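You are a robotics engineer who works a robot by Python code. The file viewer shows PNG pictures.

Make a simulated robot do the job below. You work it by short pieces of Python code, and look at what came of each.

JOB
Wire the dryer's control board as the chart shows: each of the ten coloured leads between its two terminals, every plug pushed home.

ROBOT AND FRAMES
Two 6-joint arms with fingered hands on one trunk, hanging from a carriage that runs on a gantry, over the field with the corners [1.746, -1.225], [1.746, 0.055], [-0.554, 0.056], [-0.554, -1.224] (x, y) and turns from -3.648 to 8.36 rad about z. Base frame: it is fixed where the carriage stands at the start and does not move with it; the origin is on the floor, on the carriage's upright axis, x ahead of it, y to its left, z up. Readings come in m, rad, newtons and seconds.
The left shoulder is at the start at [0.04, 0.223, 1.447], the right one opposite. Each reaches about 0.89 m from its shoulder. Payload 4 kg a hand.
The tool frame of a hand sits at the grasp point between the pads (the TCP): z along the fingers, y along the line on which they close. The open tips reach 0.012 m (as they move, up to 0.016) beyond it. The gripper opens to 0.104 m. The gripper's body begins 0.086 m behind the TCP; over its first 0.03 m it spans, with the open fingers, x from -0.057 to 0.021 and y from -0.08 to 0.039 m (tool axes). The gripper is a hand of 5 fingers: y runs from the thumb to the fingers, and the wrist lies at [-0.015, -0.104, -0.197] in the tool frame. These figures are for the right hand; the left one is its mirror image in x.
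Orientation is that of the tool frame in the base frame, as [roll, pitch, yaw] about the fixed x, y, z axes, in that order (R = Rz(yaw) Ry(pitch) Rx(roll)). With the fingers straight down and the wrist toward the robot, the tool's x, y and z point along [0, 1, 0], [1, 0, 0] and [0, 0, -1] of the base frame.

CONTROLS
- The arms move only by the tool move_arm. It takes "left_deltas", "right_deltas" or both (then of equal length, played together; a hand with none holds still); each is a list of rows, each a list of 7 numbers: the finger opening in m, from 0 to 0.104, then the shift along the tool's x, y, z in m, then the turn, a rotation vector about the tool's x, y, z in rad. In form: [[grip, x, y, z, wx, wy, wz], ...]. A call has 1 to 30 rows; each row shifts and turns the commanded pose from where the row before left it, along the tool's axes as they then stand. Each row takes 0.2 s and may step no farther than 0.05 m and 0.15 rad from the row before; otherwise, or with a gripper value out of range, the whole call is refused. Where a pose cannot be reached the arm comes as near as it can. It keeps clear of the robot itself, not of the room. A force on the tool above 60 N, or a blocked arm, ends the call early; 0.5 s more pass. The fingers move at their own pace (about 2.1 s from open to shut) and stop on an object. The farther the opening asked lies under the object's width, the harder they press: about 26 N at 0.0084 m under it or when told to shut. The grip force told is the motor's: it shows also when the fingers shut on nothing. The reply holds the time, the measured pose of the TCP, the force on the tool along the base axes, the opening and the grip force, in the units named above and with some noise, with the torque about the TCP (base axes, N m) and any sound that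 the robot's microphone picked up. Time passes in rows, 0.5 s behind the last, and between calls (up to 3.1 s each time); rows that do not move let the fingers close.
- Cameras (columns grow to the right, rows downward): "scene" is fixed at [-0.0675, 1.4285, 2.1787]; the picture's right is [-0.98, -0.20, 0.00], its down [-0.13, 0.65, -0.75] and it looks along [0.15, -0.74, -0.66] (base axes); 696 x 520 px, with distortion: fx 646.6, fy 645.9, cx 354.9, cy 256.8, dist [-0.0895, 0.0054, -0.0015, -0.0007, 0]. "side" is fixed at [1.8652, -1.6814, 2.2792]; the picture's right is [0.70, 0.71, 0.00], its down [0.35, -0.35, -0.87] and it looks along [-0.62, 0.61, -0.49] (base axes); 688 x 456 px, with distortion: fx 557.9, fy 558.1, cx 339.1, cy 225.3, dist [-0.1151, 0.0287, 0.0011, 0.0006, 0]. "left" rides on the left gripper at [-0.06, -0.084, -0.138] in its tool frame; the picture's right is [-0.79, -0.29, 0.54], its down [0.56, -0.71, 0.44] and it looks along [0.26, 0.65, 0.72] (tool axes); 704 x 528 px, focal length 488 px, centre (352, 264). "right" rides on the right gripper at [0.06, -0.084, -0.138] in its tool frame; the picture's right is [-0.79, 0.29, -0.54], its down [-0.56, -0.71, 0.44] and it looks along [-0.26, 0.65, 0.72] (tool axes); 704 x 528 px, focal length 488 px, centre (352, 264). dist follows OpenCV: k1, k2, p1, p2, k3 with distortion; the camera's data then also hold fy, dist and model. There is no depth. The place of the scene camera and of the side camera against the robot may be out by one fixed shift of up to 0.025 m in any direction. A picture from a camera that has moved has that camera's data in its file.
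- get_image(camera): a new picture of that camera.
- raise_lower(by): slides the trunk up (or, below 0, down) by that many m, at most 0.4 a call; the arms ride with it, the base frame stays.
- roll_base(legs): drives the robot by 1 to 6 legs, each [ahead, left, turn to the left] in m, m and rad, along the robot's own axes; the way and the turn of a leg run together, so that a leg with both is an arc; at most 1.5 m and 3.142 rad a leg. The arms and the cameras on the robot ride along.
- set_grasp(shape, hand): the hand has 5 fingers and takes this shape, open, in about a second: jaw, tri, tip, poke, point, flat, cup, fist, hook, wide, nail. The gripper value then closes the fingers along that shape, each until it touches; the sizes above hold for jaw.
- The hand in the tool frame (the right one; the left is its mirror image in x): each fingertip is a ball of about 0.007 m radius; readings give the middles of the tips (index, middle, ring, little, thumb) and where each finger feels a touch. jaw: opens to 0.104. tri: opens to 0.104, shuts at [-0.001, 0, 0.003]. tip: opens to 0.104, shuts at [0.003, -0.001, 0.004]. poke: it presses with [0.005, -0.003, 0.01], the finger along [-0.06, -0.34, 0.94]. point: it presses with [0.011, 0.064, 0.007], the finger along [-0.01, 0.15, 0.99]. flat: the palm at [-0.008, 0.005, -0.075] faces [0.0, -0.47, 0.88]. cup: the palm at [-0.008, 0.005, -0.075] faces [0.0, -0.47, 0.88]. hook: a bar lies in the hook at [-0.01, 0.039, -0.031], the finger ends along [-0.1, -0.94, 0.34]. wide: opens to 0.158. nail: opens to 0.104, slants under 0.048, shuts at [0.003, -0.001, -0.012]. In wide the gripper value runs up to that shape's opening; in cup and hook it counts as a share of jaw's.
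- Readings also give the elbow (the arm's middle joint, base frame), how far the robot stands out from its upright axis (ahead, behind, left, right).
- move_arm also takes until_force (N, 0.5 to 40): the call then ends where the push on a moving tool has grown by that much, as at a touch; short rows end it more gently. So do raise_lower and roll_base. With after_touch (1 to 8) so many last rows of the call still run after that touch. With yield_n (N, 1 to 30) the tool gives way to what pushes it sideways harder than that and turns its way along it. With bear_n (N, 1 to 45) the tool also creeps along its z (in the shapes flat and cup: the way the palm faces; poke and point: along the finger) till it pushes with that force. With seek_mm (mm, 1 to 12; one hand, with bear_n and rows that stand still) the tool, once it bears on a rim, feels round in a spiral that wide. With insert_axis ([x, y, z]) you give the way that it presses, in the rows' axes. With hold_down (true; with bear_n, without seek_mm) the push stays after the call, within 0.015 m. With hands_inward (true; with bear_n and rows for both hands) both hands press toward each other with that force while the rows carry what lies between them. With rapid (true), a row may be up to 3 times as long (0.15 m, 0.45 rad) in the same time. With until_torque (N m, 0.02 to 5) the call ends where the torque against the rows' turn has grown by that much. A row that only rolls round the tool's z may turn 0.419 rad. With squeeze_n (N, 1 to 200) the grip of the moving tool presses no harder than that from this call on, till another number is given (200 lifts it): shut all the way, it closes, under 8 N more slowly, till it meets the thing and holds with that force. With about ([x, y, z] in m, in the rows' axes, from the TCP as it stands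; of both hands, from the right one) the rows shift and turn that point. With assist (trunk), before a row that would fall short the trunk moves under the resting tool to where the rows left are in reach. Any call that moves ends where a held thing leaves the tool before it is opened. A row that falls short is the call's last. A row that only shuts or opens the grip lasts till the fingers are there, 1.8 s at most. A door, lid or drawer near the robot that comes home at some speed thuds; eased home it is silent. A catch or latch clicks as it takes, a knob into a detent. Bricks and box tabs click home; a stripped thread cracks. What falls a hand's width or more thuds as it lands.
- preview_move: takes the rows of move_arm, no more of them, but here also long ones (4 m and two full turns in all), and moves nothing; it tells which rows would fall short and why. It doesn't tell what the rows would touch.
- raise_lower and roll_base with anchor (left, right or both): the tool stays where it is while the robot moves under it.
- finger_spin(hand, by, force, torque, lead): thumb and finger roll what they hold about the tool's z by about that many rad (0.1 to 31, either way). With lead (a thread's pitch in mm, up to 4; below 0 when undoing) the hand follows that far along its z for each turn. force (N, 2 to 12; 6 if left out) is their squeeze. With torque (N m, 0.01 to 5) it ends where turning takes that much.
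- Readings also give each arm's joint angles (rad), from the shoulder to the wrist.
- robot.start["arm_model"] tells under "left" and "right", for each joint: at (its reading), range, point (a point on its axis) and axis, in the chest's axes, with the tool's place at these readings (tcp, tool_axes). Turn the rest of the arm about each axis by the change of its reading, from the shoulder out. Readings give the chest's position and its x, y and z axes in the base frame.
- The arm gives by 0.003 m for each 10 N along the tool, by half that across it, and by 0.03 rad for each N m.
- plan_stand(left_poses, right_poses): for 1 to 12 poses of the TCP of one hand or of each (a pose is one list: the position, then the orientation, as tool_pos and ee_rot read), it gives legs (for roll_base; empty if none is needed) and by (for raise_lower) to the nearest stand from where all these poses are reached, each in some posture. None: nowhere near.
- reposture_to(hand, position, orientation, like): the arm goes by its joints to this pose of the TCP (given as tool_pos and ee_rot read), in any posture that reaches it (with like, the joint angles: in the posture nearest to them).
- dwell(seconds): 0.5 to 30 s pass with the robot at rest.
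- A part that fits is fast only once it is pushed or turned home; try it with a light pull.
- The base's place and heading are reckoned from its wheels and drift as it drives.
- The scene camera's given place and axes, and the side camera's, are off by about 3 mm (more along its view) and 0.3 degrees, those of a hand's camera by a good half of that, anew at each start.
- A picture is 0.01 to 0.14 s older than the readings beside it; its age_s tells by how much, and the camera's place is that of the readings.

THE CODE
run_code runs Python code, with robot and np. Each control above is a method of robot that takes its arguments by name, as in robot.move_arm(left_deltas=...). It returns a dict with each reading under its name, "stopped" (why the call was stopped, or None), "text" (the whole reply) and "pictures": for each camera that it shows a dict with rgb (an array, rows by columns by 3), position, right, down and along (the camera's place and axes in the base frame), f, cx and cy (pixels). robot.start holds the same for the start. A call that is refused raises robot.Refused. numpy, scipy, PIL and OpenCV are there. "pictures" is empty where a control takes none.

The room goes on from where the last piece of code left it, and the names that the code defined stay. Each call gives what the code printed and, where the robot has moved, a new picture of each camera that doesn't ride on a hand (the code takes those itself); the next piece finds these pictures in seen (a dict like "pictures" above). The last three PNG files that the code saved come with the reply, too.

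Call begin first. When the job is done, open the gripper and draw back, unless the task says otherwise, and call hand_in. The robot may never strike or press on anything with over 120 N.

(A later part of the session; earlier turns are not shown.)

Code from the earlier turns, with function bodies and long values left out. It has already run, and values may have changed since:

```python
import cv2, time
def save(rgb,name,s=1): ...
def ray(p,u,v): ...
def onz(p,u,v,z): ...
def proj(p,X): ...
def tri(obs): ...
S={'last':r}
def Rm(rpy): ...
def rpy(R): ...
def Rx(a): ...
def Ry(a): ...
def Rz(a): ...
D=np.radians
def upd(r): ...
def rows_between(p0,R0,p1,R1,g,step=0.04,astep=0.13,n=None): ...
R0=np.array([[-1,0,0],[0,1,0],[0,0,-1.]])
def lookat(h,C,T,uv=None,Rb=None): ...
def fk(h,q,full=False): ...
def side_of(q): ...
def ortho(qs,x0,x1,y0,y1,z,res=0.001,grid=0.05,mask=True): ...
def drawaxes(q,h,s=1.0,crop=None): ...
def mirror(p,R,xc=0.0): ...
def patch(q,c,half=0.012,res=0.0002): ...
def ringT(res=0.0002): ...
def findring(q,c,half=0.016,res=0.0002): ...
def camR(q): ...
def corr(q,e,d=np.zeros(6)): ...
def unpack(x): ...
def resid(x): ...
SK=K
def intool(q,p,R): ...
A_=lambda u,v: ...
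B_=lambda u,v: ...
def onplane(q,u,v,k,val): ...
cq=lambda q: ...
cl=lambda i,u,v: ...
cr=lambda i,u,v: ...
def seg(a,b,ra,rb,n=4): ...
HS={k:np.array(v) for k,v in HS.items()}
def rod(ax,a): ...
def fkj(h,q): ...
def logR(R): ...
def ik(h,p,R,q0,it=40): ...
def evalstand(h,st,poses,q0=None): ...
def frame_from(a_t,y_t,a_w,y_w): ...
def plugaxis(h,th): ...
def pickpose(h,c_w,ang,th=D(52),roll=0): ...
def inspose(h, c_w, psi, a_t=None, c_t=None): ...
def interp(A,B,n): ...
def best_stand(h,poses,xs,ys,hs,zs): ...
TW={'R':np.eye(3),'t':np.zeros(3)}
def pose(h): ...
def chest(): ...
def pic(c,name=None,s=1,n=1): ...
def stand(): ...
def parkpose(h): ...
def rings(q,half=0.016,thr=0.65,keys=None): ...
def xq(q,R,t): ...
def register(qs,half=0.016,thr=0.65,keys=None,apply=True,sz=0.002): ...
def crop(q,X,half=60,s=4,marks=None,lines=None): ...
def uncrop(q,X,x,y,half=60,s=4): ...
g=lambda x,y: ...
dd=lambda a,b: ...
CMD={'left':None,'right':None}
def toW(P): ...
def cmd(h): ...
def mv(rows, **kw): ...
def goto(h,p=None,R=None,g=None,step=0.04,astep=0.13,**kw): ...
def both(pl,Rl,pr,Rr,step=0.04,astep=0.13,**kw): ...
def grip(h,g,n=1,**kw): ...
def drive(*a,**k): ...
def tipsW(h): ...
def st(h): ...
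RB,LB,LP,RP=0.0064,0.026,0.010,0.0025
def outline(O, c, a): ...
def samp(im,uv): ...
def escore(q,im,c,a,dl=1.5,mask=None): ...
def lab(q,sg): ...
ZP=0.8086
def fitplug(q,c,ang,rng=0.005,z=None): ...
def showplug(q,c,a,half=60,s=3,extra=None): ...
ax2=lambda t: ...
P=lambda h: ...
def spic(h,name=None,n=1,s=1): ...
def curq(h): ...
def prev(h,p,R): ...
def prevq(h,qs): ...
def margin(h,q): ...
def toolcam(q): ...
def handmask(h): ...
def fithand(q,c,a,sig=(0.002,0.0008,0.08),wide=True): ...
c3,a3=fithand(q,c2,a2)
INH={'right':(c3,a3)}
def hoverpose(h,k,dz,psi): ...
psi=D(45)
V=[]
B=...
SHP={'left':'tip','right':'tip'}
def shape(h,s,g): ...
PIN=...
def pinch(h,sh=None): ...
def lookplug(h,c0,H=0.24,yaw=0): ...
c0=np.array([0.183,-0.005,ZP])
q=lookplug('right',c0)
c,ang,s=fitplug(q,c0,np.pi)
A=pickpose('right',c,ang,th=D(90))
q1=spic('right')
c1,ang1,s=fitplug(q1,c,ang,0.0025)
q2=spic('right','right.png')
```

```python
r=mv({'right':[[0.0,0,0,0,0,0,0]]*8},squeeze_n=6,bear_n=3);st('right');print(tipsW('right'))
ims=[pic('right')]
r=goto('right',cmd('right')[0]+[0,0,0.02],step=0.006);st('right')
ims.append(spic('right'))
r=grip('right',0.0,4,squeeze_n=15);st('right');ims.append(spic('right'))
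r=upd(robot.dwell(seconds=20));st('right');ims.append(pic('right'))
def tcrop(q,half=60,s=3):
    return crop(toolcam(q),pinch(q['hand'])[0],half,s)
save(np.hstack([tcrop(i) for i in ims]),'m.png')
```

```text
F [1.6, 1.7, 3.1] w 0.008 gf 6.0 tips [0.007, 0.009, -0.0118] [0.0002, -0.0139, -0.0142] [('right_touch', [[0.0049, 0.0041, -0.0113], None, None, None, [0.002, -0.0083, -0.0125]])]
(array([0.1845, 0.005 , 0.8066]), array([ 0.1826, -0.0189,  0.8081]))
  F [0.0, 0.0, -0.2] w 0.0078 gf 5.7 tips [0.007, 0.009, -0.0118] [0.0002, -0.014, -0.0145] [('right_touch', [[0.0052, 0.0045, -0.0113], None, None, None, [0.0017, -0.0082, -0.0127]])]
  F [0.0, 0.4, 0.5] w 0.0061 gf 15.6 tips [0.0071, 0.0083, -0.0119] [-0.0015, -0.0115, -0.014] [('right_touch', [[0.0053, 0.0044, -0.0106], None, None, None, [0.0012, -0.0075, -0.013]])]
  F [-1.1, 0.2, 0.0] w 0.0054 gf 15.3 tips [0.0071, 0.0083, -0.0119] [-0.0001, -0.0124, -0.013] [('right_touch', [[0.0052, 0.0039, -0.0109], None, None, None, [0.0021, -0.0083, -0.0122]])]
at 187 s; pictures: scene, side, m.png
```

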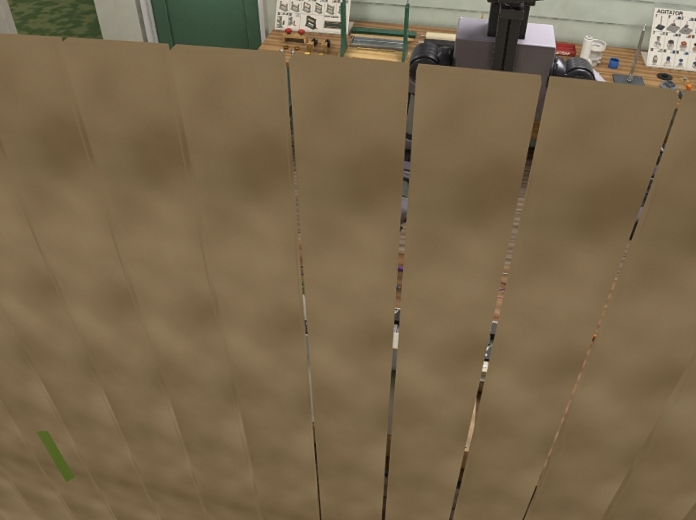

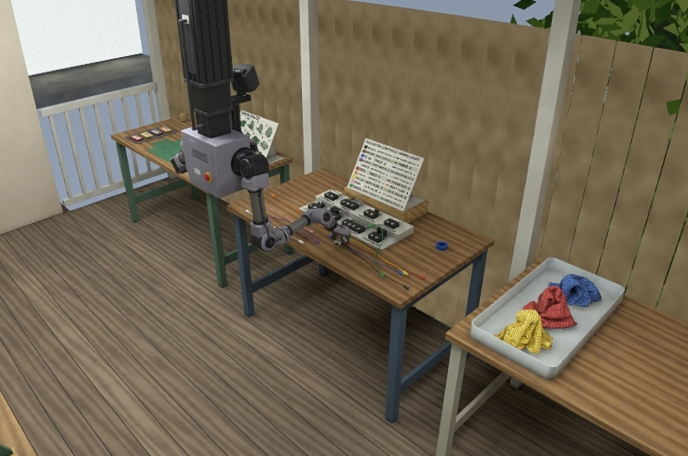

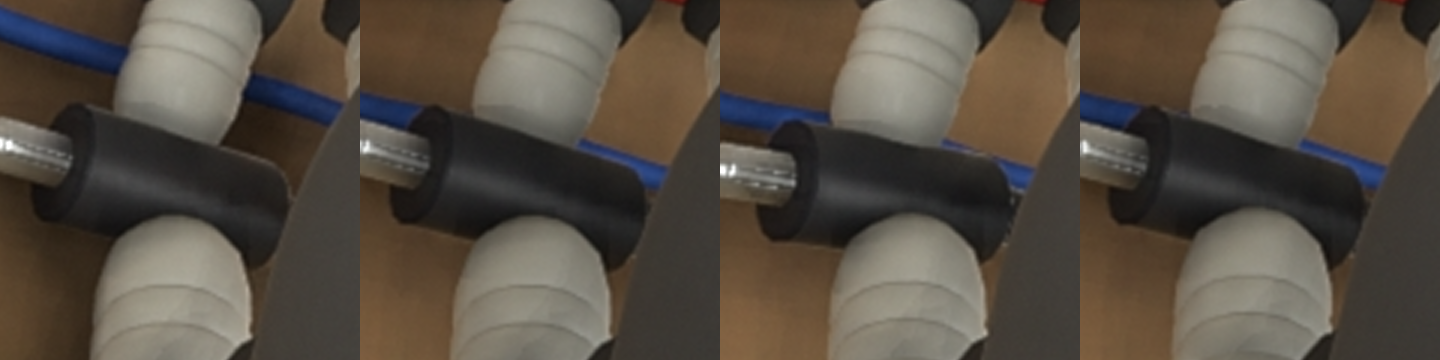

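```python
r=goto('right',cmd('right')[0]+[0,0,-0.024],step=0.002,until_force=1.5);st('right')
grip('right',0.022,2)
goto('right',cmd('right')[0]+[0,0,0.03],step=0.015)
q=lookplug('right',c);c,ang,s=fitplug(q,c,ang);print(c,np.degrees(ang),s)
A=pickpose('right',c,ang,th=D(62),roll=D(1));print(prev('right',*A))
goto('right',A[0]+[0,0,0.04],A[1]);goto('right',A[0]+[0,0,0.010],A[1])
q1=spic('right');c1,ang1,s=fitplug(q1,c,ang,0.005);print(c1,np.degrees(ang1),s)
r=goto('right',A[0]+[0,0,-0.004],A[1],step=0.001,until_force=2.5);st('right');print(tipsW('right'),pose('right')[0]-A[0])
q2=spic('right','right.png')
save(np.hstack([showplug(q,c,ax2(ang),70,4),showplug(q1,c1,ax2(ang1),70,4),showplug(q2,c,ax2(ang),70,4)]),'m.png')
```

```text
STOPPED: stopped in row 12 (right hand): the force on the tool changed by as much as was asked; the commanded pose now lies on the row's line, as far along as the tool got
  F [0.2, -1.3, 1.1] w 0.0054 gf 14.9 tips [0.0071, 0.0083, -0.0119] [-0.0013, -0.0119, -0.0136] [('right_touch', [[0.0049, 0.0039, -0.0117], None, None, None, [0.0007, -0.0076, -0.0131]])]
[ 0.1838 -0.0072  0.8086] 172.81072408351943 4.742863178253174
every row is in reach
[ 0.1841 -0.0086  0.8086] 171.91244590635506 3.837808132171631
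STOPPED: stopped in row 14 (right hand): the force on the tool changed by as much as was asked; the commanded pose now lies on the row's line, as far along as the tool got
  F [0.3, 0.2, 1.2] w 0.0226 gf 0.0 tips [0.0073, 0.0172, -0.0111] [0.0012, -0.0196, -0.0127] [('right_touch', [None, None, None, None, [-0.004, -0.0132, -0.0066]])]
(array([0.1878, 0.0133, 0.8067]), array([ 0.1805, -0.0233,  0.8081])) [ 0.0007  0.0022 -0.0009]
at 202 s; pictures: scene, side, right.png, m.png
```

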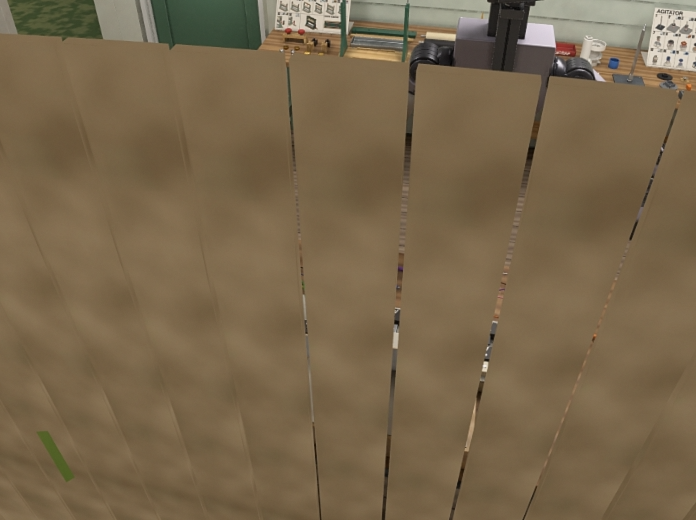

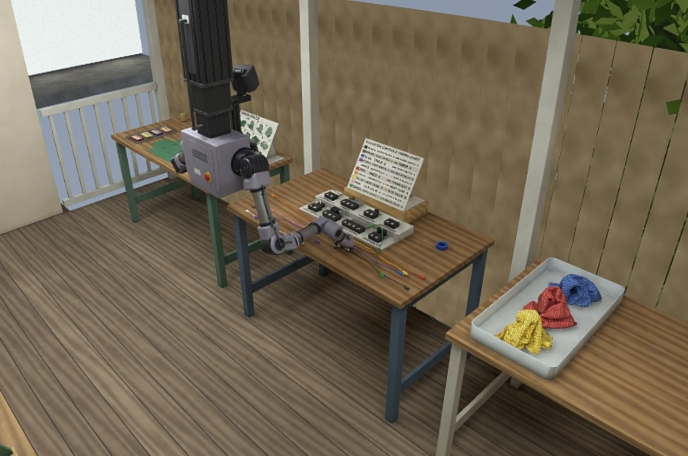

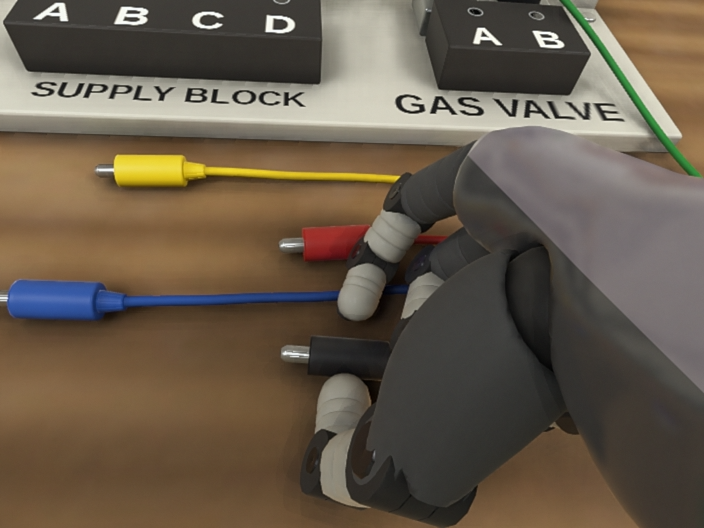

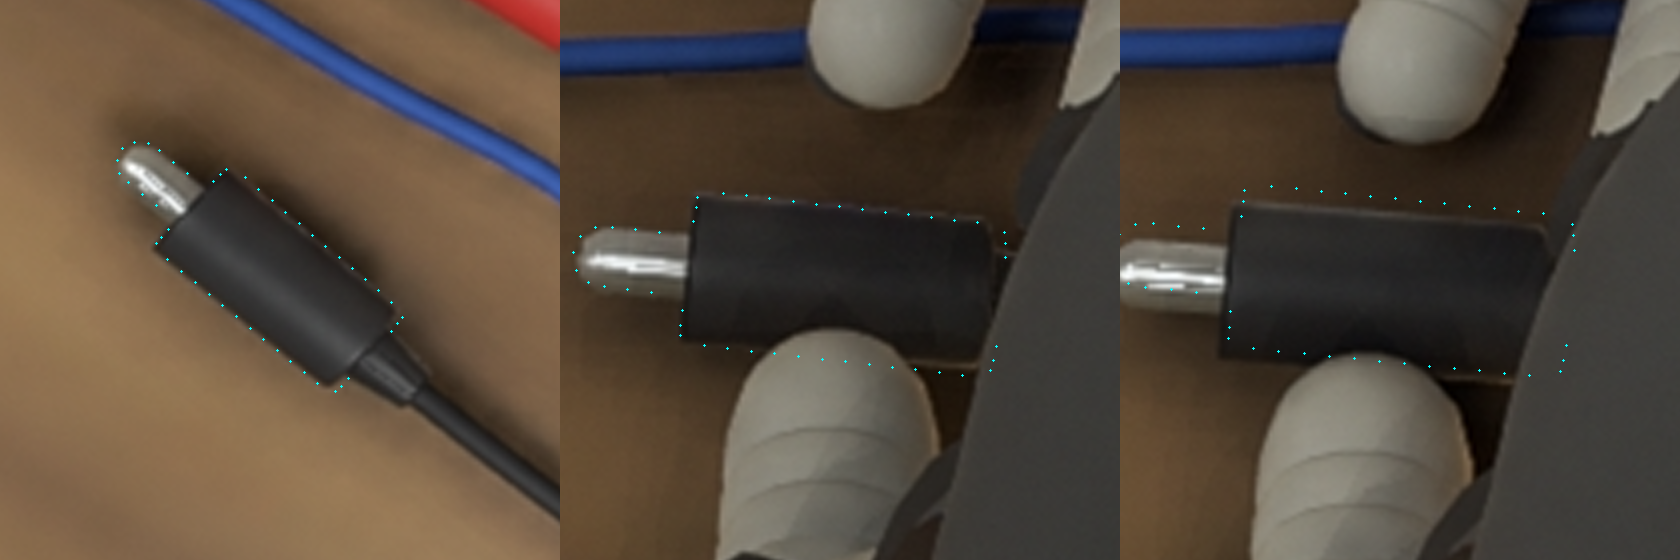

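```python
r=mv({'right':[[0.0,0,0,0,0,0,0]]*8},squeeze_n=6,bear_n=3);st('right');print(tipsW('right'))
ims=[pic('right')]
r=goto('right',cmd('right')[0]+[0,0,0.02],step=0.006);st('right')
ims.append(spic('right'))
r=grip('right',0.0,4,squeeze_n=15);st('right');ims.append(spic('right'))
r=upd(robot.dwell(seconds=25));st('right');ims.append(pic('right'))
save(np.hstack([tcrop(i,70) for i in ims]),'m.png')
```

```text
F [1.4, -0.4, 1.8] w 0.0081 gf 6.3 tips [0.0073, 0.008, -0.013] [-0.0006, -0.0131, -0.0133] [('right_touch', [[0.0046, 0.004, -0.0125], None, None, None, [0.0, -0.0082, -0.011]])]
(array([0.1846, 0.0048, 0.8091]), array([ 0.1838, -0.0177,  0.8073]))
  F [0.7, -0.4, -0.1] w 0.0072 gf 2.7 tips [0.0073, 0.008, -0.013] [0.0, -0.0142, -0.0133] [('right_touch', [[0.0046, 0.0038, -0.0116], None, None, None, [0.001, -0.0081, -0.0111]])]
  F [-0.3, 0.2, -0.7] w 0.006 gf 6.3 tips [0.0066, 0.0074, -0.0115] [-0.0005, -0.0127, -0.0128] [('right_touch', [[0.005, 0.0036, -0.0104], None, None, None, [0.0013, -0.0083, -0.0098]])]
  F [0.4, -1.0, 0.0] w 0.0064 gf 6.4 tips [0.0066, 0.0074, -0.0115] [0.0003, -0.0129, -0.0128] [('right_touch', [[0.0051, 0.0038, -0.0101], None, None, None, [0.002, -0.0076, -0.0101]])]
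at 234 s; pictures: scene, side, m.png
```

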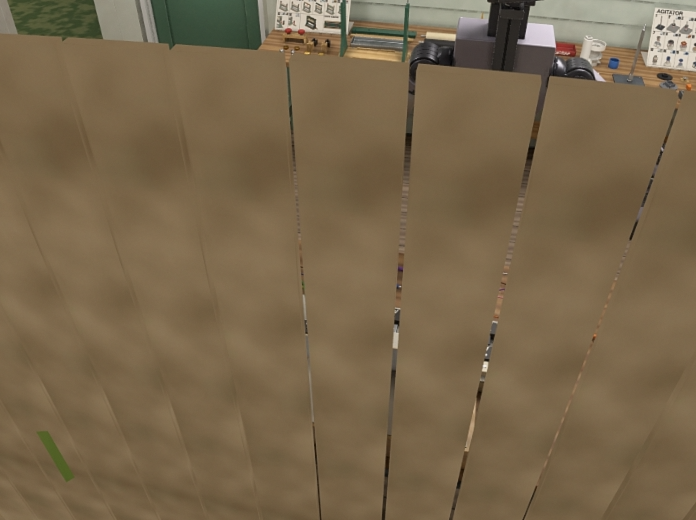

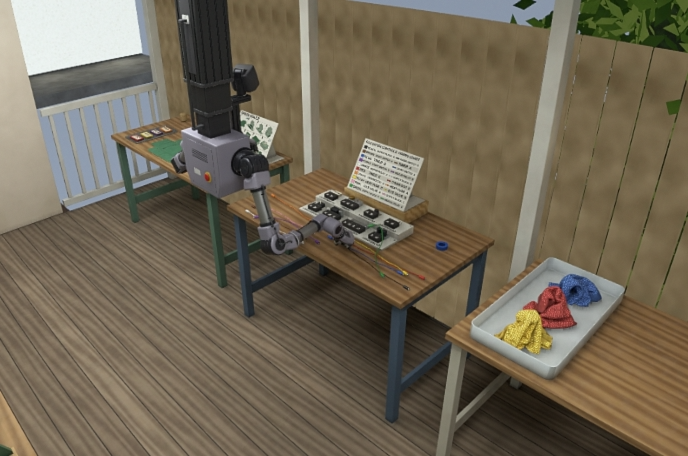

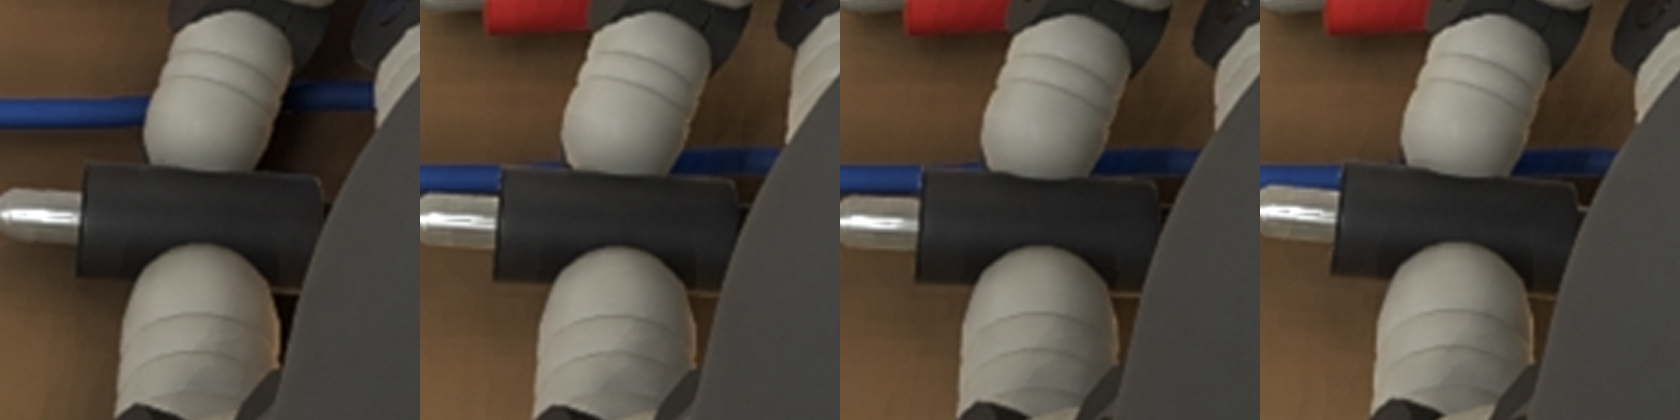

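```python
def handmask_nail(h):
    m=np.ones((528,704),np.uint8)
    cv2.fillPoly(m,[np.array([(378,400),(384,360),(400,315),(420,280),(704,280),(704,528),(300,528),(315,400)])],0)
    cv2.circle(m,(349,383),29,0,-1)
    return m if h=='right' else m[:,::-1].copy()
HM={h:handmask_nail(h) for h in['left','right']}
def inhand0(h,th):
    c,x,y,z=pinch(h);a=plugaxis(h,th);t=np.array(S['last'][h+'_fingertips']);m=(t[0]+t[4])/2
    out=np.cos(th)*(-x)+np.sin(th)*z
    return m+0.0015*out,a
c_,a_=inhand0('right',D(62));print(c_,a_)
F=[fithand(i,c_,a_,sig=(0.002,0.001,0.08)) for i in ims]
for f in F: print(f)
INH['right']=F[-1]
im=np.array(ims[3]['rgb']).astype(np.uint8);im[HM['right']==0]=(im[HM['right']==0]*[1,0.7,0.7]).astype(np.uint8)
save(np.hstack([showplug(toolcam(i),*f,80,3) for i,f in zip([ims[0],ims[3]],[F[0],F[3]])]+[cv2.resize(im[270:430,270:430],None,fx=3,fy=3)]),'m.png')
```

```text
[ 0.0028 -0.0026 -0.0108] [ 0.8509 -0.2362  0.4692]
  inhand shift(ax,out,y mm; ang deg) [1.  0.3 0.6] [-3.6  0.7] 4.62
  inhand shift(ax,out,y mm; ang deg) [1.4 0.2 0.4] [-2.6 -0.3] 5.22
  inhand shift(ax,out,y mm; ang deg) [ 1.2 -0.5  0.4] [-2.  -0.7] 5.0
  inhand shift(ax,out,y mm; ang deg) [ 1.4  0.1 -0. ] [-0.7  2.7] 5.06
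(array([ 0.0039, -0.0023, -0.0106]), array([ 0.8231, -0.2177,  0.5245]))
(array([ 0.0041, -0.0026, -0.0103]), array([ 0.8275, -0.237 ,  0.509 ]))
(array([ 0.0036, -0.0024, -0.0098]), array([ 0.8312, -0.244 ,  0.4995]))
(array([ 0.004 , -0.003 , -0.0103]), array([ 0.8565, -0.1885,  0.4805]))
at 234 s; pictures: m.png
```

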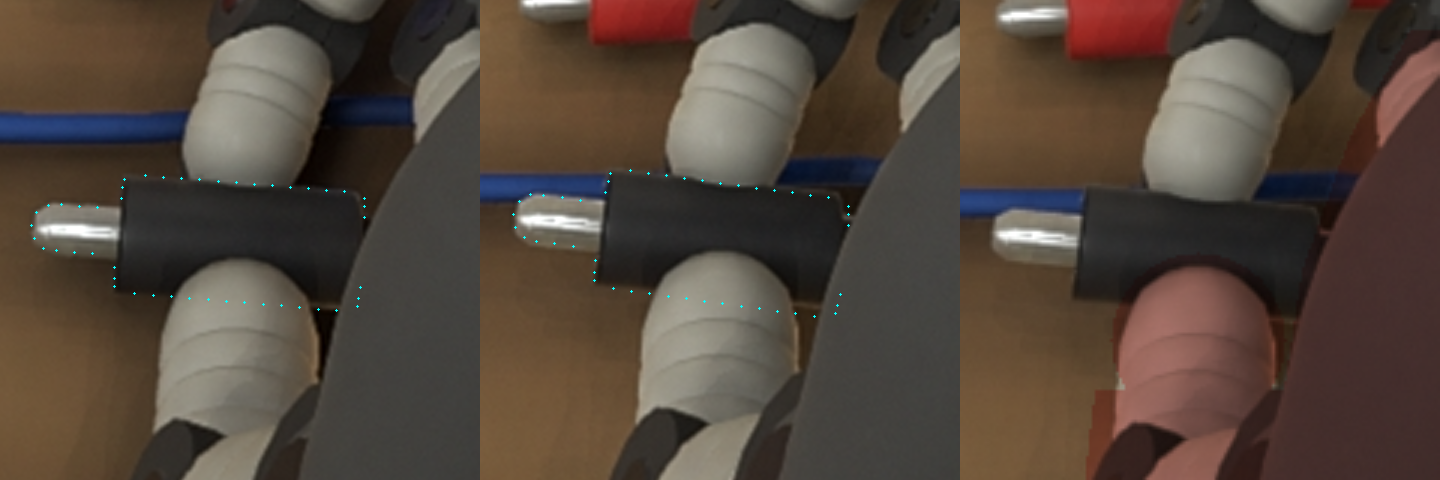

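```python
HSN=dict(HS)
HSN['tips']=np.array([[0.007,0.009,-0.012,0.0075],[0.0,-0.013,-0.013,0.008]])
HSN['index']=np.array(seg((0.008,0.025,-0.018),(0.0103,0.037,-0.037),.008,.009)+seg((0.0103,0.037,-0.037),(0.012,0.0264,-0.079),.009,.011))
HSN['thumb']=np.array(seg((0.001,-0.033,-0.02),(0.003,-0.047,-0.052),.010,.014)+seg((0.004,-0.04,-0.07),(0.003,-0.031,-0.094),.02,.018,2))
HSN['cam']=np.array([[0.064,-0.094,-0.149,0.019]]);HS['cam']=HSN['cam']
ZT=0.8015
BOX=[('table',-0.62,0.69,-0.155,0.6,ZT),('plate',-0.262,0.357,0.107,0.23,0.811),('tier',-0.262,0.357,0.228,0.352,0.843),('stand',-0.17,0.265,0.365,0.55,0.87),('chart',-0.17,0.265,0.40,0.55,1.2),('tape',0.515,0.575,0.3,0.37,0.83)]
for b in ['door','timer','thermo','fuse','start','motor','sup','gas']:
    P_=np.array([v for k,v in SK.items() if k.startswith(b)]);x0,x1=P_[:,0].min()-0.019,P_[:,0].max()+0.019;y,z=P_[0,1:]
    BOX.append((b,x0,x1,y-0.033,y+0.012,z))
    BOX.append((b+'_part',x0+0.005,x1-0.005,y+0.018,y+0.05,z+{'door':0.002,'timer':0.011,'thermo':0.006,'fuse':-0.008,'start':0.012,'motor':0.008,'sup':-0.008,'gas':0.006}[b]))
DONE={}
def clearance(h,p,R,skip=(),sh=None,extra=()):
    H=HSN if (sh or SHP[h])=='nail' else HS;out={}
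    for k,v in H.items():
        c=v[:,:3]*([1,1,1] if h=='right' else [-1,1,1]);c=c@R.T+p;best=(9,'')
        for n,x0,x1,y0,y1,z in BOX:
            d=np.stack([np.maximum(np.maximum(x0-c[:,0],c[:,0]-x1),0),np.maximum(np.maximum(y0-c[:,1],c[:,1]-y1),0),np.maximum(c[:,2]-z,0)],1)
            m=(np.linalg.norm(d,axis=1)-v[:,3]).min()
            if m<best[0]: best=(m,n)
        for n in list(DONE)+list(extra):
            if n in skip: continue
            s=SK[n];dxy=np.linalg.norm(c[:,:2]-s[:2],axis=1)
            m=min((np.hypot(np.maximum(dxy-RB,0),np.maximum(c[:,2]-s[2]-0.026,0))-v[:,3]).min(),(np.hypot(np.maximum(dxy-0.003,0),np.maximum(c[:,2]-s[2]-0.04,0))-v[:,3]).min())
            if m<best[0]: best=(m,'plug_'+n)
        out[k]=(round(best[0]*1000),best[1])
    return out
for ps in [0,30,45,60,90]:
    B=hoverpose('right','supA',-0.01,D(ps));print(ps,clearance('right',*B),B[0]+B[1]@HS['cam'][0,:3])
    print(best_stand('right',[hoverpose('right','supA',0.06,D(ps)),B],np.arange(-0.45,0.11,0.05),[-0.5,-0.45,-0.4,-0.35],[np.pi/2],[1.33])[:2])
```

```text
0 {'tips': (6, 'sup'), 'index': (17, 'sup'), 'thumb': (5, 'sup'), 'curl': (29, 'sup'), 'palm': (27, 'motor_part'), 'cam': (21, 'plate'), 'wrist': (45, 'motor')} [-0.0963  0.0884  0.8466]
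[(np.float64(0.41), np.float64(-0.45), -0.35, 90, 1.33, np.float64(1.0)), (np.float64(0.39), np.float64(-0.45), -0.4, 90, 1.33, np.float64(1.01))]
30 {'tips': (6, 'sup'), 'index': (13, 'sup'), 'thumb': (5, 'sup'), 'curl': (29, 'sup'), 'palm': (35, 'motor'), 'cam': (26, 'table'), 'wrist': (70, 'motor')} [-0.0364  0.0195  0.8466]
[(np.float64(0.22), np.float64(-0.35), -0.35, 90, 1.33, np.float64(0.99)), (np.float64(0.2), np.float64(-0.3), -0.35, 90, 1.33, np.float64(0.98))]
45 {'tips': (6, 'sup'), 'index': (12, 'sup'), 'thumb': (5, 'sup'), 'curl': (29, 'sup'), 'palm': (36, 'motor'), 'cam': (26, 'table'), 'wrist': (75, 'table')} [ 0.0048 -0.001   0.8466]
[(np.float64(0.05), np.float64(-0.45), -0.5, 90, 1.33, np.float64(1.04)), (np.float64(0.02), np.float64(-0.45), -0.45, 90, 1.33, np.float64(1.03))]
60 {'tips': (6, 'sup'), 'index': (12, 'sup'), 'thumb': (5, 'sup'), 'curl': (29, 'sup'), 'palm': (43, 'motor'), 'cam': (26, 'table'), 'wrist': (75, 'table')} [ 0.05   -0.0101  0.8466]
[(np.float64(0.36), np.float64(-0.45), -0.5, 90, 1.33, np.float64(1.07)), (np.float64(0.29), np.float64(-0.4), -0.5, 90, 1.33, np.float64(1.05))]
90 {'tips': (6, 'sup'), 'index': (13, 'sup'), 'thumb': (5, 'sup'), 'curl': (29, 'sup'), 'palm': (46, 'sup'), 'cam': (26, 'table'), 'wrist': (72, 'sup')} [0.1396 0.0073 0.8466]
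[(np.float64(0.61), np.float64(-0.25), -0.4, 90, 1.33, np.float64(1.02)), (np.float64(0.55), np.float64(-0.25), -0.45, 90, 1.33, np.float64(1.03))]
at 234 s; pictures: none, as the robot has not moved
```

```python
def held(h):
    t=np.array(S['last'][h+'_fingertips']);return t[0][1]-t[4][1]
def sidepic(name='side.png',box=(160,310,240,440),s=5):
    q=robot.get_image(camera='side')['pictures']['side'];im=q['rgb'][box[0]:box[1],box[2]:box[3]]
    if name: save(im,name,s)
    return im
psi=D(75)
goto('right',cmd('right')[0]+[0,0,0.07],step=0.015);print(held('right'))
print(drive(-0.29,-0.43));print(held('right'))
B=hoverpose('right','supA',0.07,psi);B0=(B[0]+[0,-0.12,0],B[1])
m,Q,ze=evalstand('right',stand(),interp(cmd('right'),B0,5)+[B,hoverpose('right','supA',-0.01,psi)],curq('right'));print(m,np.round(Q,2),ze)
print(prev('right',*B0))
goto('right',*B0,step=0.02,astep=0.1);print(held('right'))
goto('right',*B,step=0.02);st('right')
q=spic('right','right.png',n=2)
register(q,half=0.02,thr=0.55,sz=0.001)
f=fithand(q,*INH['right'],sig=(0.002,0.001,0.1));print(f)
save(np.hstack([showplug(toolcam(q),*f,75,5),cv2.resize(sidepic(None),None,fx=5,fy=5,interpolation=cv2.INTER_CUBIC)]),'m.png')
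```

```text
0.0223
[-0.2902 -0.4301  1.5743  1.3284]
0.0204
0.23429196569312147 [[-0.18  0.48  0.    2.    0.51 -1.06  0.74]
 [-0.21  0.42  0.    2.04  0.37 -0.92  0.31]
 [-0.27  0.41  0.    2.06  0.35 -0.7  -0.17]
 [-0.33  0.47  0.    2.06  0.52 -0.49 -0.74]
 [-0.36  0.62  0.    2.04  0.98 -0.33 -1.52]
 [ 0.06  0.44  0.    1.72  1.07 -0.57 -1.74]
 [ 0.1   0.39  0.    1.47  1.37 -0.51 -2.14]] 1.0147927158388177
every row is in reach
0.0223
  F [-0.1, 0.3, 0.2] w 0.0059 gf 7.1 tips [0.0071, 0.0081, -0.0119] [0.0003, -0.0133, -0.0135] [('right_touch', [[0.0043, 0.0035, -0.0078], None, None, None, [0.0009, -0.008, -0.0116]])]
register ['thermoA', 'supA', 'supB', 'timerB', 'timerC', 'motorB', 'motorC'] corr mm/mrad [0.6 0.3 0.7 1.8] maxres 0.33
  inhand shift(ax,out,y mm; ang deg) [ 0.2 -1.3 -0.3] [-1.   0.9] 6.72
(array([ 0.0036, -0.0032, -0.009 ]), array([ 0.8514, -0.172 ,  0.4955]))
at 246 s; pictures: scene, side, right.png, m.png
```

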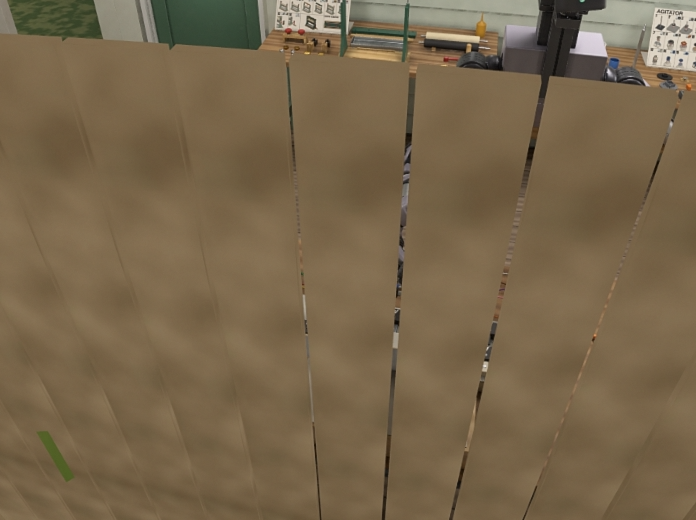

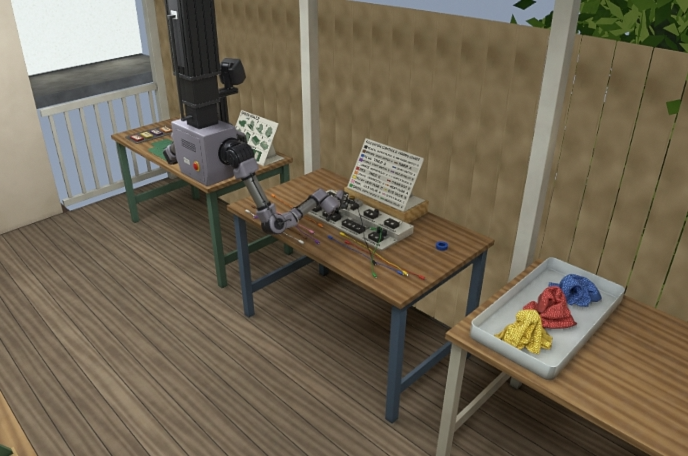

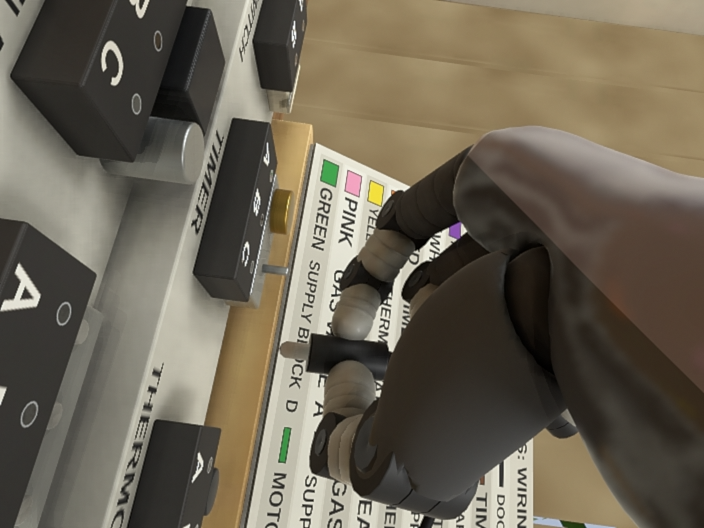

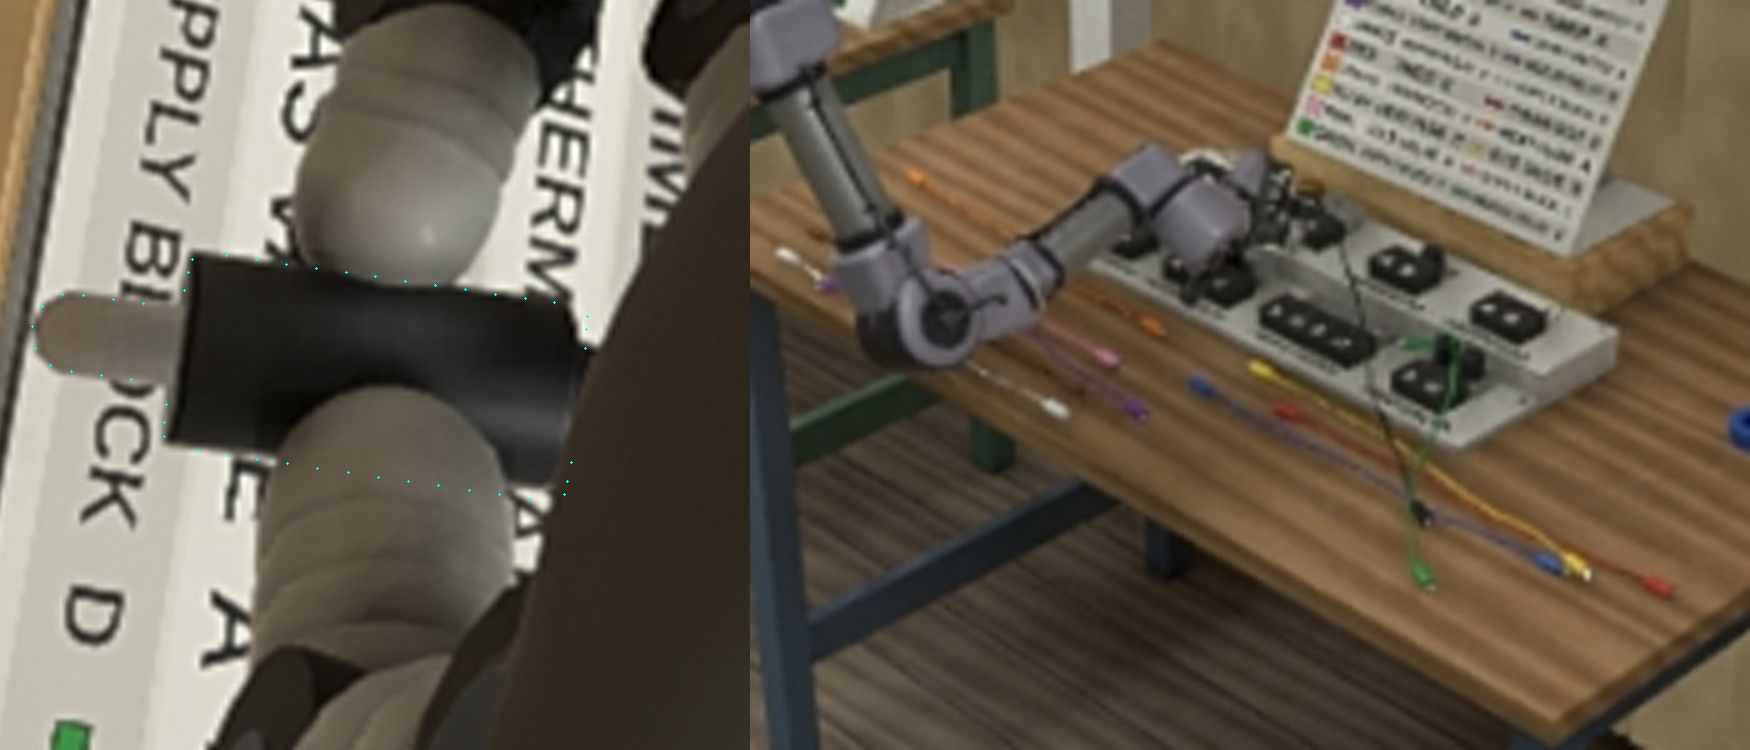

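```python
RB,LP=0.0061,0.0097
f=fithand(q,*INH['right'],sig=(0.002,0.001,0.1));INH['right']=f;print(f)
def pintip(h,P_=None):
    p,R=P_ or pose(h);c,a=INH[h];return p+R@(c+a*(LB/2+LP))
def ringpts(k): return SK[k]+0.0037*np.array([[np.cos(t),np.sin(t),0] for t in np.linspace(0,2*np.pi,17)])
def showins(q,k,half=70,s=4):
    p,R=q['tool'];c,a=INH[q['hand']];cw,aw=p+R@c,R@a;P_,N,t=outline(q['position'],cw,aw);X=cw+aw*0.012
    return crop(q,X,half,s,marks=[(SK[k]+np.array([[0,0,0],[0,0,0.004],[0,0,0.008]]),(255,0,0))],lines=[(np.array([x,x]),(0,255,255)) for x in P_])
goto('right',*hoverpose('right','supA',0.025,psi),step=0.015)
q1=spic('right',n=2);register(q1,half=0.012,thr=0.55,sz=0.001,apply=False)
goto('right',*hoverpose('right','supA',0.004,psi),step=0.01)
q2=spic('right','right.png');print(pintip('right')-SK['supA'])
r=goto('right',*hoverpose('right','supA',-0.006,psi),step=0.001,until_force=1.5);st('right');print(pintip('right')-SK['supA'])
q3=spic('right');st('right')
save(np.hstack([showins(x,'supA') for x in(q1,q2,q3)]),'m.png')
```

```text
inhand shift(ax,out,y mm; ang deg) [ 0.3 -0.7 -0.2] [ 0.7 -1. ] 6.93
(array([ 0.0039, -0.0032, -0.0095]), array([ 0.8584, -0.2071,  0.4693]))
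register ['supA', 'supB', 'motorB', 'motorC'] corr mm/mrad [-0.2  0.5  0.5 -0. ] maxres 0.18
[ 0.003  -0.0023  0.0048]
STOPPED: stopped in row 8 (right hand): the force on the tool changed by as much as was asked; the commanded pose now lies on the row's line, as far along as the tool got
  F [0.0, 0.1, 0.2] w 0.0066 gf 6.9 tips [0.0071, 0.0081, -0.0119] [0.0003, -0.0133, -0.0135] [('right_touch', [[0.0036, 0.003, -0.0092], None, None, None, [0.0015, -0.0075, -0.0101]])]
[ 0.0017 -0.0007 -0.0017]
  F [-1.5, 0.4, 1.7] w 0.0065 gf 6.5 tips [0.0071, 0.0081, -0.0119] [0.0009, -0.013, -0.0126] [('right_touch', [[0.0058, 0.0036, -0.0089], None, None, None, [0.0021, -0.0075, -0.011]])]
at 252 s; pictures: scene, side, right.png, m.png
```

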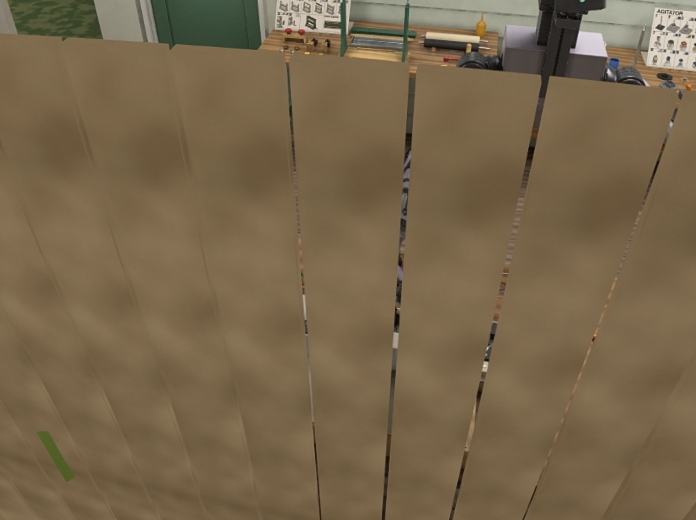

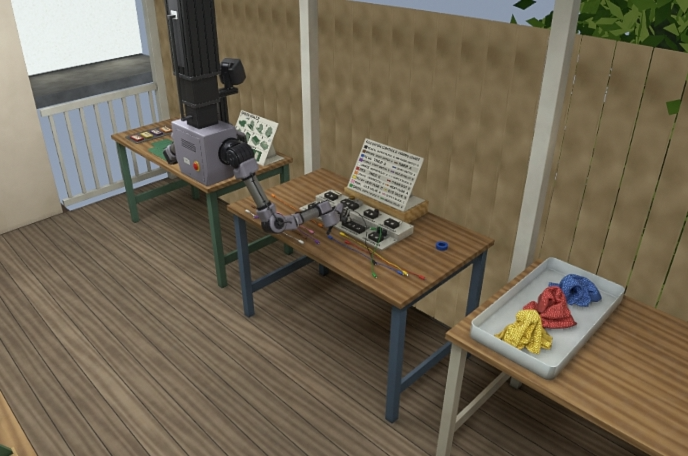

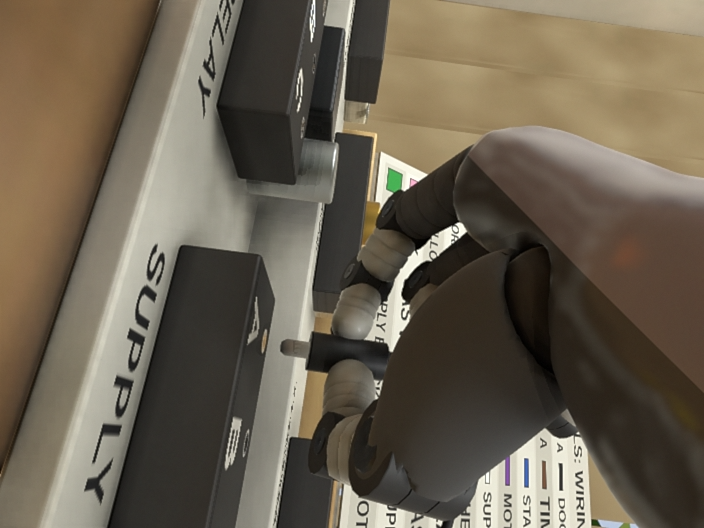

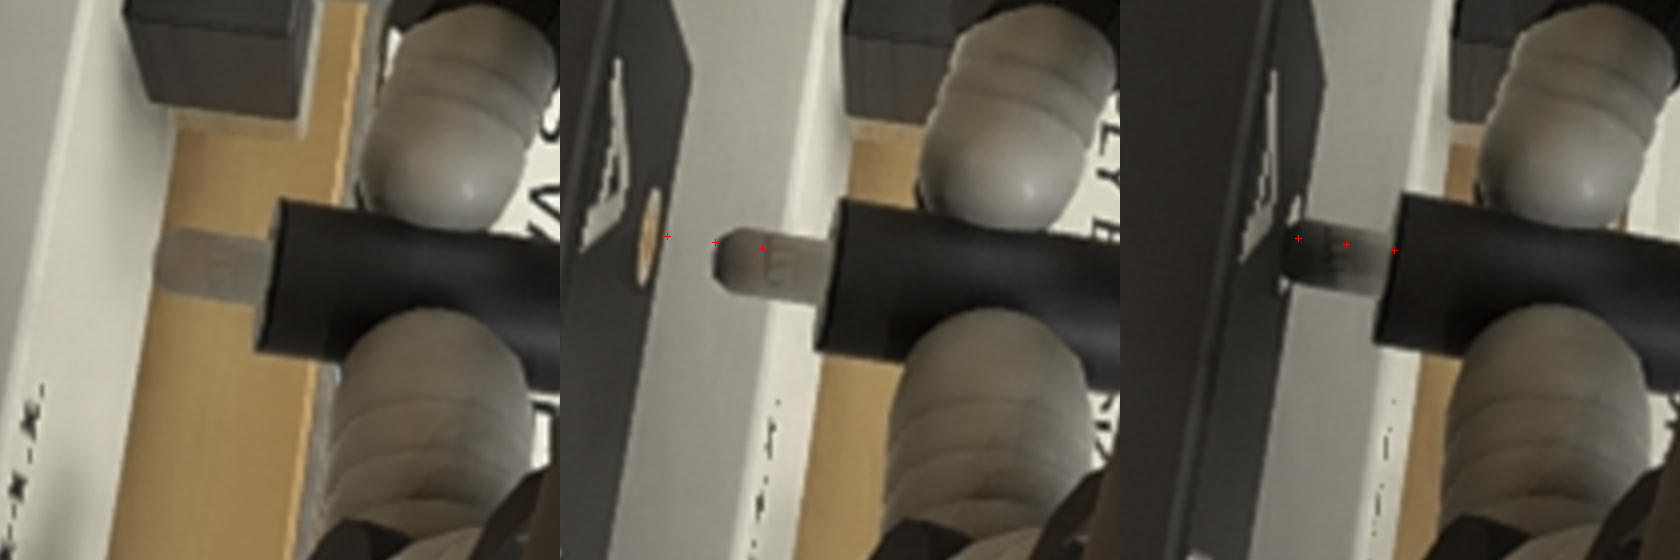

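```python
def reloc(h,n=2,half=0.012,thr=0.55,keys=None):
    q=spic(h,n=n);T=register(q,half=half,thr=thr,sz=0.002,keys=keys)
    if T is not None:
        q=xq(q,*T);p,R=q['tool'];old=cmd(h)
        CMD[h]=(TW['R'].T@(p-TW['t']),TW['R'].T@R)
        print('  reloc vs cmd mm',((p-old[0])*1e3).round(1),(logR(R@old[1].T)*1e3).round(0))
    return q
goto('right',*hoverpose('right','supA',0.025,psi),step=0.01)
q1=reloc('right');f=fithand(q1,*INH['right'],sig=(0.002,0.001,0.1));INH['right']=f
goto('right',*hoverpose('right','supA',0.015,psi),step=0.01)
q1=reloc('right')
goto('right',*hoverpose('right','supA',0.004,psi),step=0.005)
q2=spic('right');print(pintip('right')-SK['supA'],pintip('right',q2['tool'])-SK['supA'])
r=goto('right',*hoverpose('right','supA',-0.007,psi),step=0.001,until_force=2);st('right');print(pintip('right')-SK['supA'])
q3=spic('right');st('right')
save(np.hstack([showins(x,'supA') for x in(q1,q2,q3)]),'m.png')
```

```text
register ['supA', 'supB', 'motorB', 'motorC'] corr mm/mrad [ 0.1 -0.5  0.8 -2. ] maxres 0.25
  reloc vs cmd mm [-2.9  0.2 -0.7] [ 1. -1.  2.]
  inhand shift(ax,out,y mm; ang deg) [0.2 0.5 0.3] [2.3 1.6] 6.41
register ['supA', 'supB', 'motorB', 'motorC'] corr mm/mrad [ 0.7  1.1 -0.5  0.6] maxres 0.23
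  reloc vs cmd mm [-0.7 -0.8  0.2] [-5.  3. -2.]
[0.0001 0.0011 0.0041] [0.0009 0.0004 0.0043]
STOPPED: stopped in row 9 (right hand): the force on the tool changed by as much as was asked; the commanded pose now lies on the row's line, as far along as the tool got
  F [-0.1, 0.3, 0.6] w 0.0059 gf 7.0 tips [0.0071, 0.0081, -0.0119] [0.0005, -0.0123, -0.0127] [('right_touch', [[0.0036, 0.0037, -0.0088], None, None, None, [0.0012, -0.0091, -0.0097]])]
[ 0.0007 -0.0006 -0.0015]
  F [-0.4, -0.3, -1.4] w 0.0059 gf 6.4 tips [0.0071, 0.0081, -0.0119] [0.0005, -0.0123, -0.0127] [('right_touch', [[0.0036, 0.0034, -0.0092], None, None, None, [0.0022, -0.0084, -0.0094]])]
at 260 s; pictures: scene, side, m.png
```

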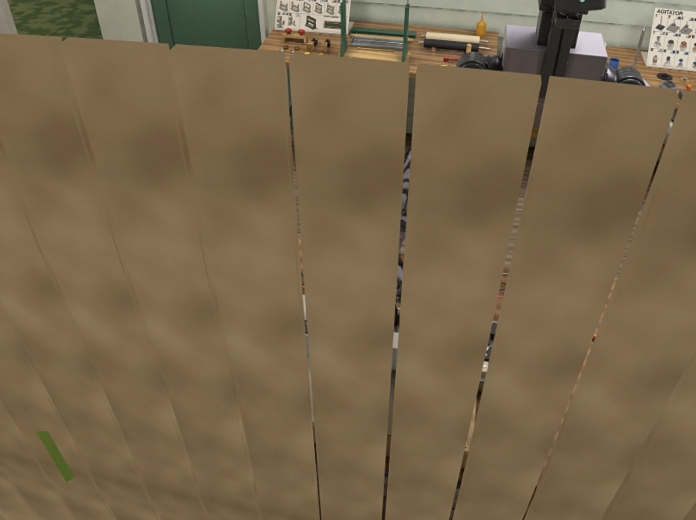

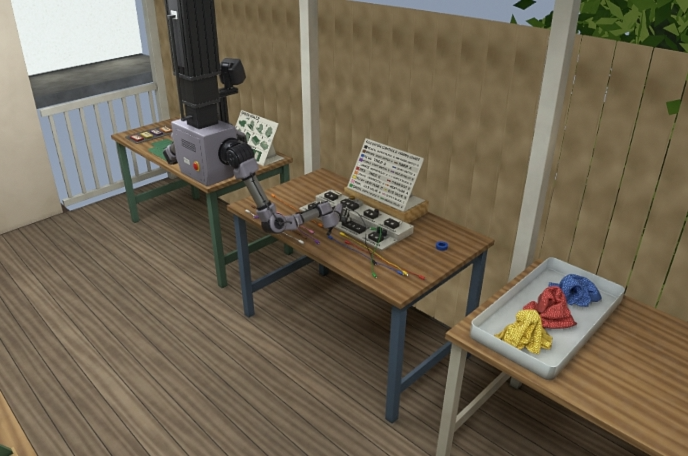

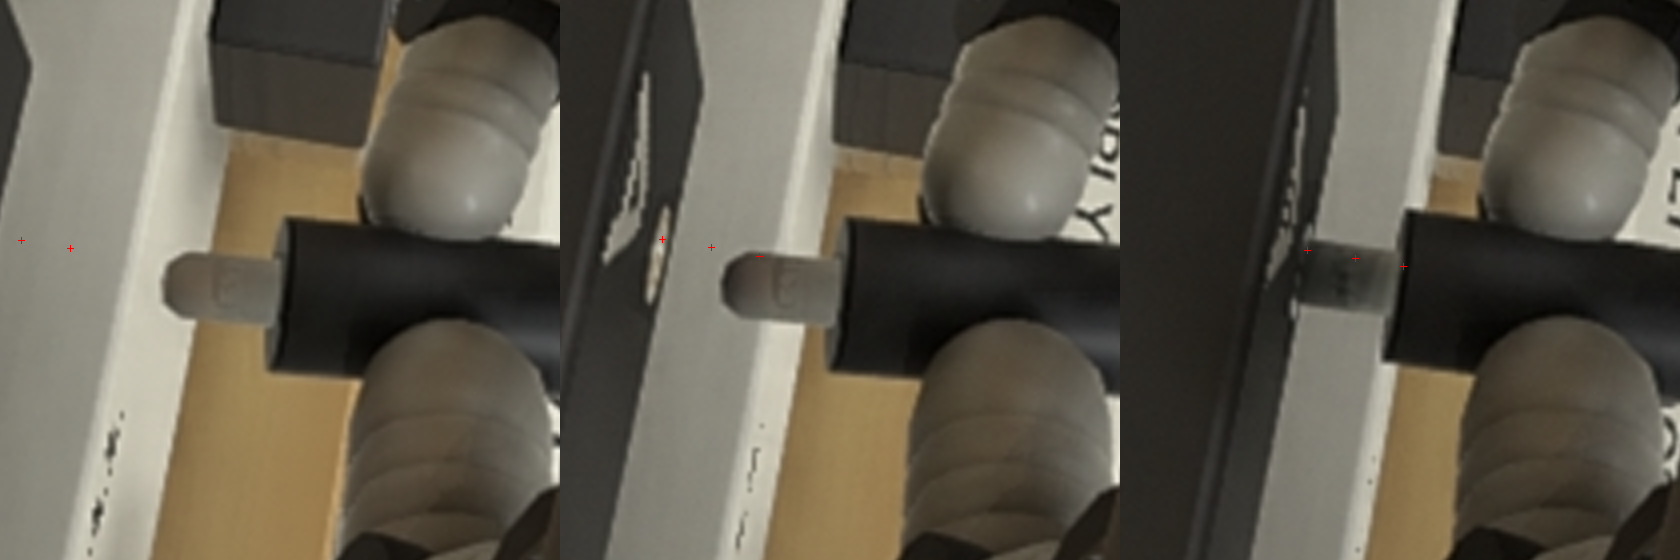

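```python
def showins(q,k,half=70,s=4):
    p,R=q['tool'];c,a=INH[q['hand']];cw,aw=p+R@c,R@a;P_,N,t=outline(q['position'],cw,aw);X=cw+aw*0.012
    return crop(q,X,half,s,marks=[(SK[k]+np.array([[0,0,0],[0,0,0.004],[0,0,0.008]]),(255,0,0))],lines=[(np.array([x,x+1e-4]),(0,255,255)) for x in P_])
ims=[]
for i in range(5):
    r=goto('right',cmd('right')[0]+[0,0,-0.002],step=0.001)
    r=upd(robot.dwell(seconds=0.5));print(r['right_mean force'],(pintip('right')-SK['supA']),r['right_grasp_force'],r['right_fingertips'][0],r['right_fingertips'][4])
    ims.append(pic('right'))
    if r['right_mean force'][2]>9: break
save(np.hstack([showins(x,'supA',55,3) for x in ims]),'m.png')
```

```text
[-0.94, 0.64, 2.49] [ 0.0004  0.0002 -0.0024] 15.2 [0.0071, 0.0081, -0.0119] [0.0002, -0.0121, -0.013]
[-1.09, 0.5, 3.2] [ 0.0016  0.0006 -0.0036] 15.0 [0.0071, 0.0081, -0.0119] [0.0002, -0.0121, -0.013]
[-0.84, -0.27, 6.94] [ 0.0013  0.0014 -0.0058] 15.1 [0.0071, 0.0081, -0.0119] [-0.0005, -0.0121, -0.0144]
[-0.65, 0.66, 8.94] [ 0.0014  0.0017 -0.0063] 14.8 [0.0071, 0.0081, -0.0119] [-0.0005, -0.0121, -0.0144]
goto err right [0.0008 0.0035 0.005 ] 0.003151971461412492
[-0.39, 0.04, 12.46] [ 0.0015  0.003  -0.0064] 15.2 [0.0071, 0.0081, -0.0119] [-0.0005, -0.0121, -0.0144]
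at 267 s; pictures: scene, side, m.png
```

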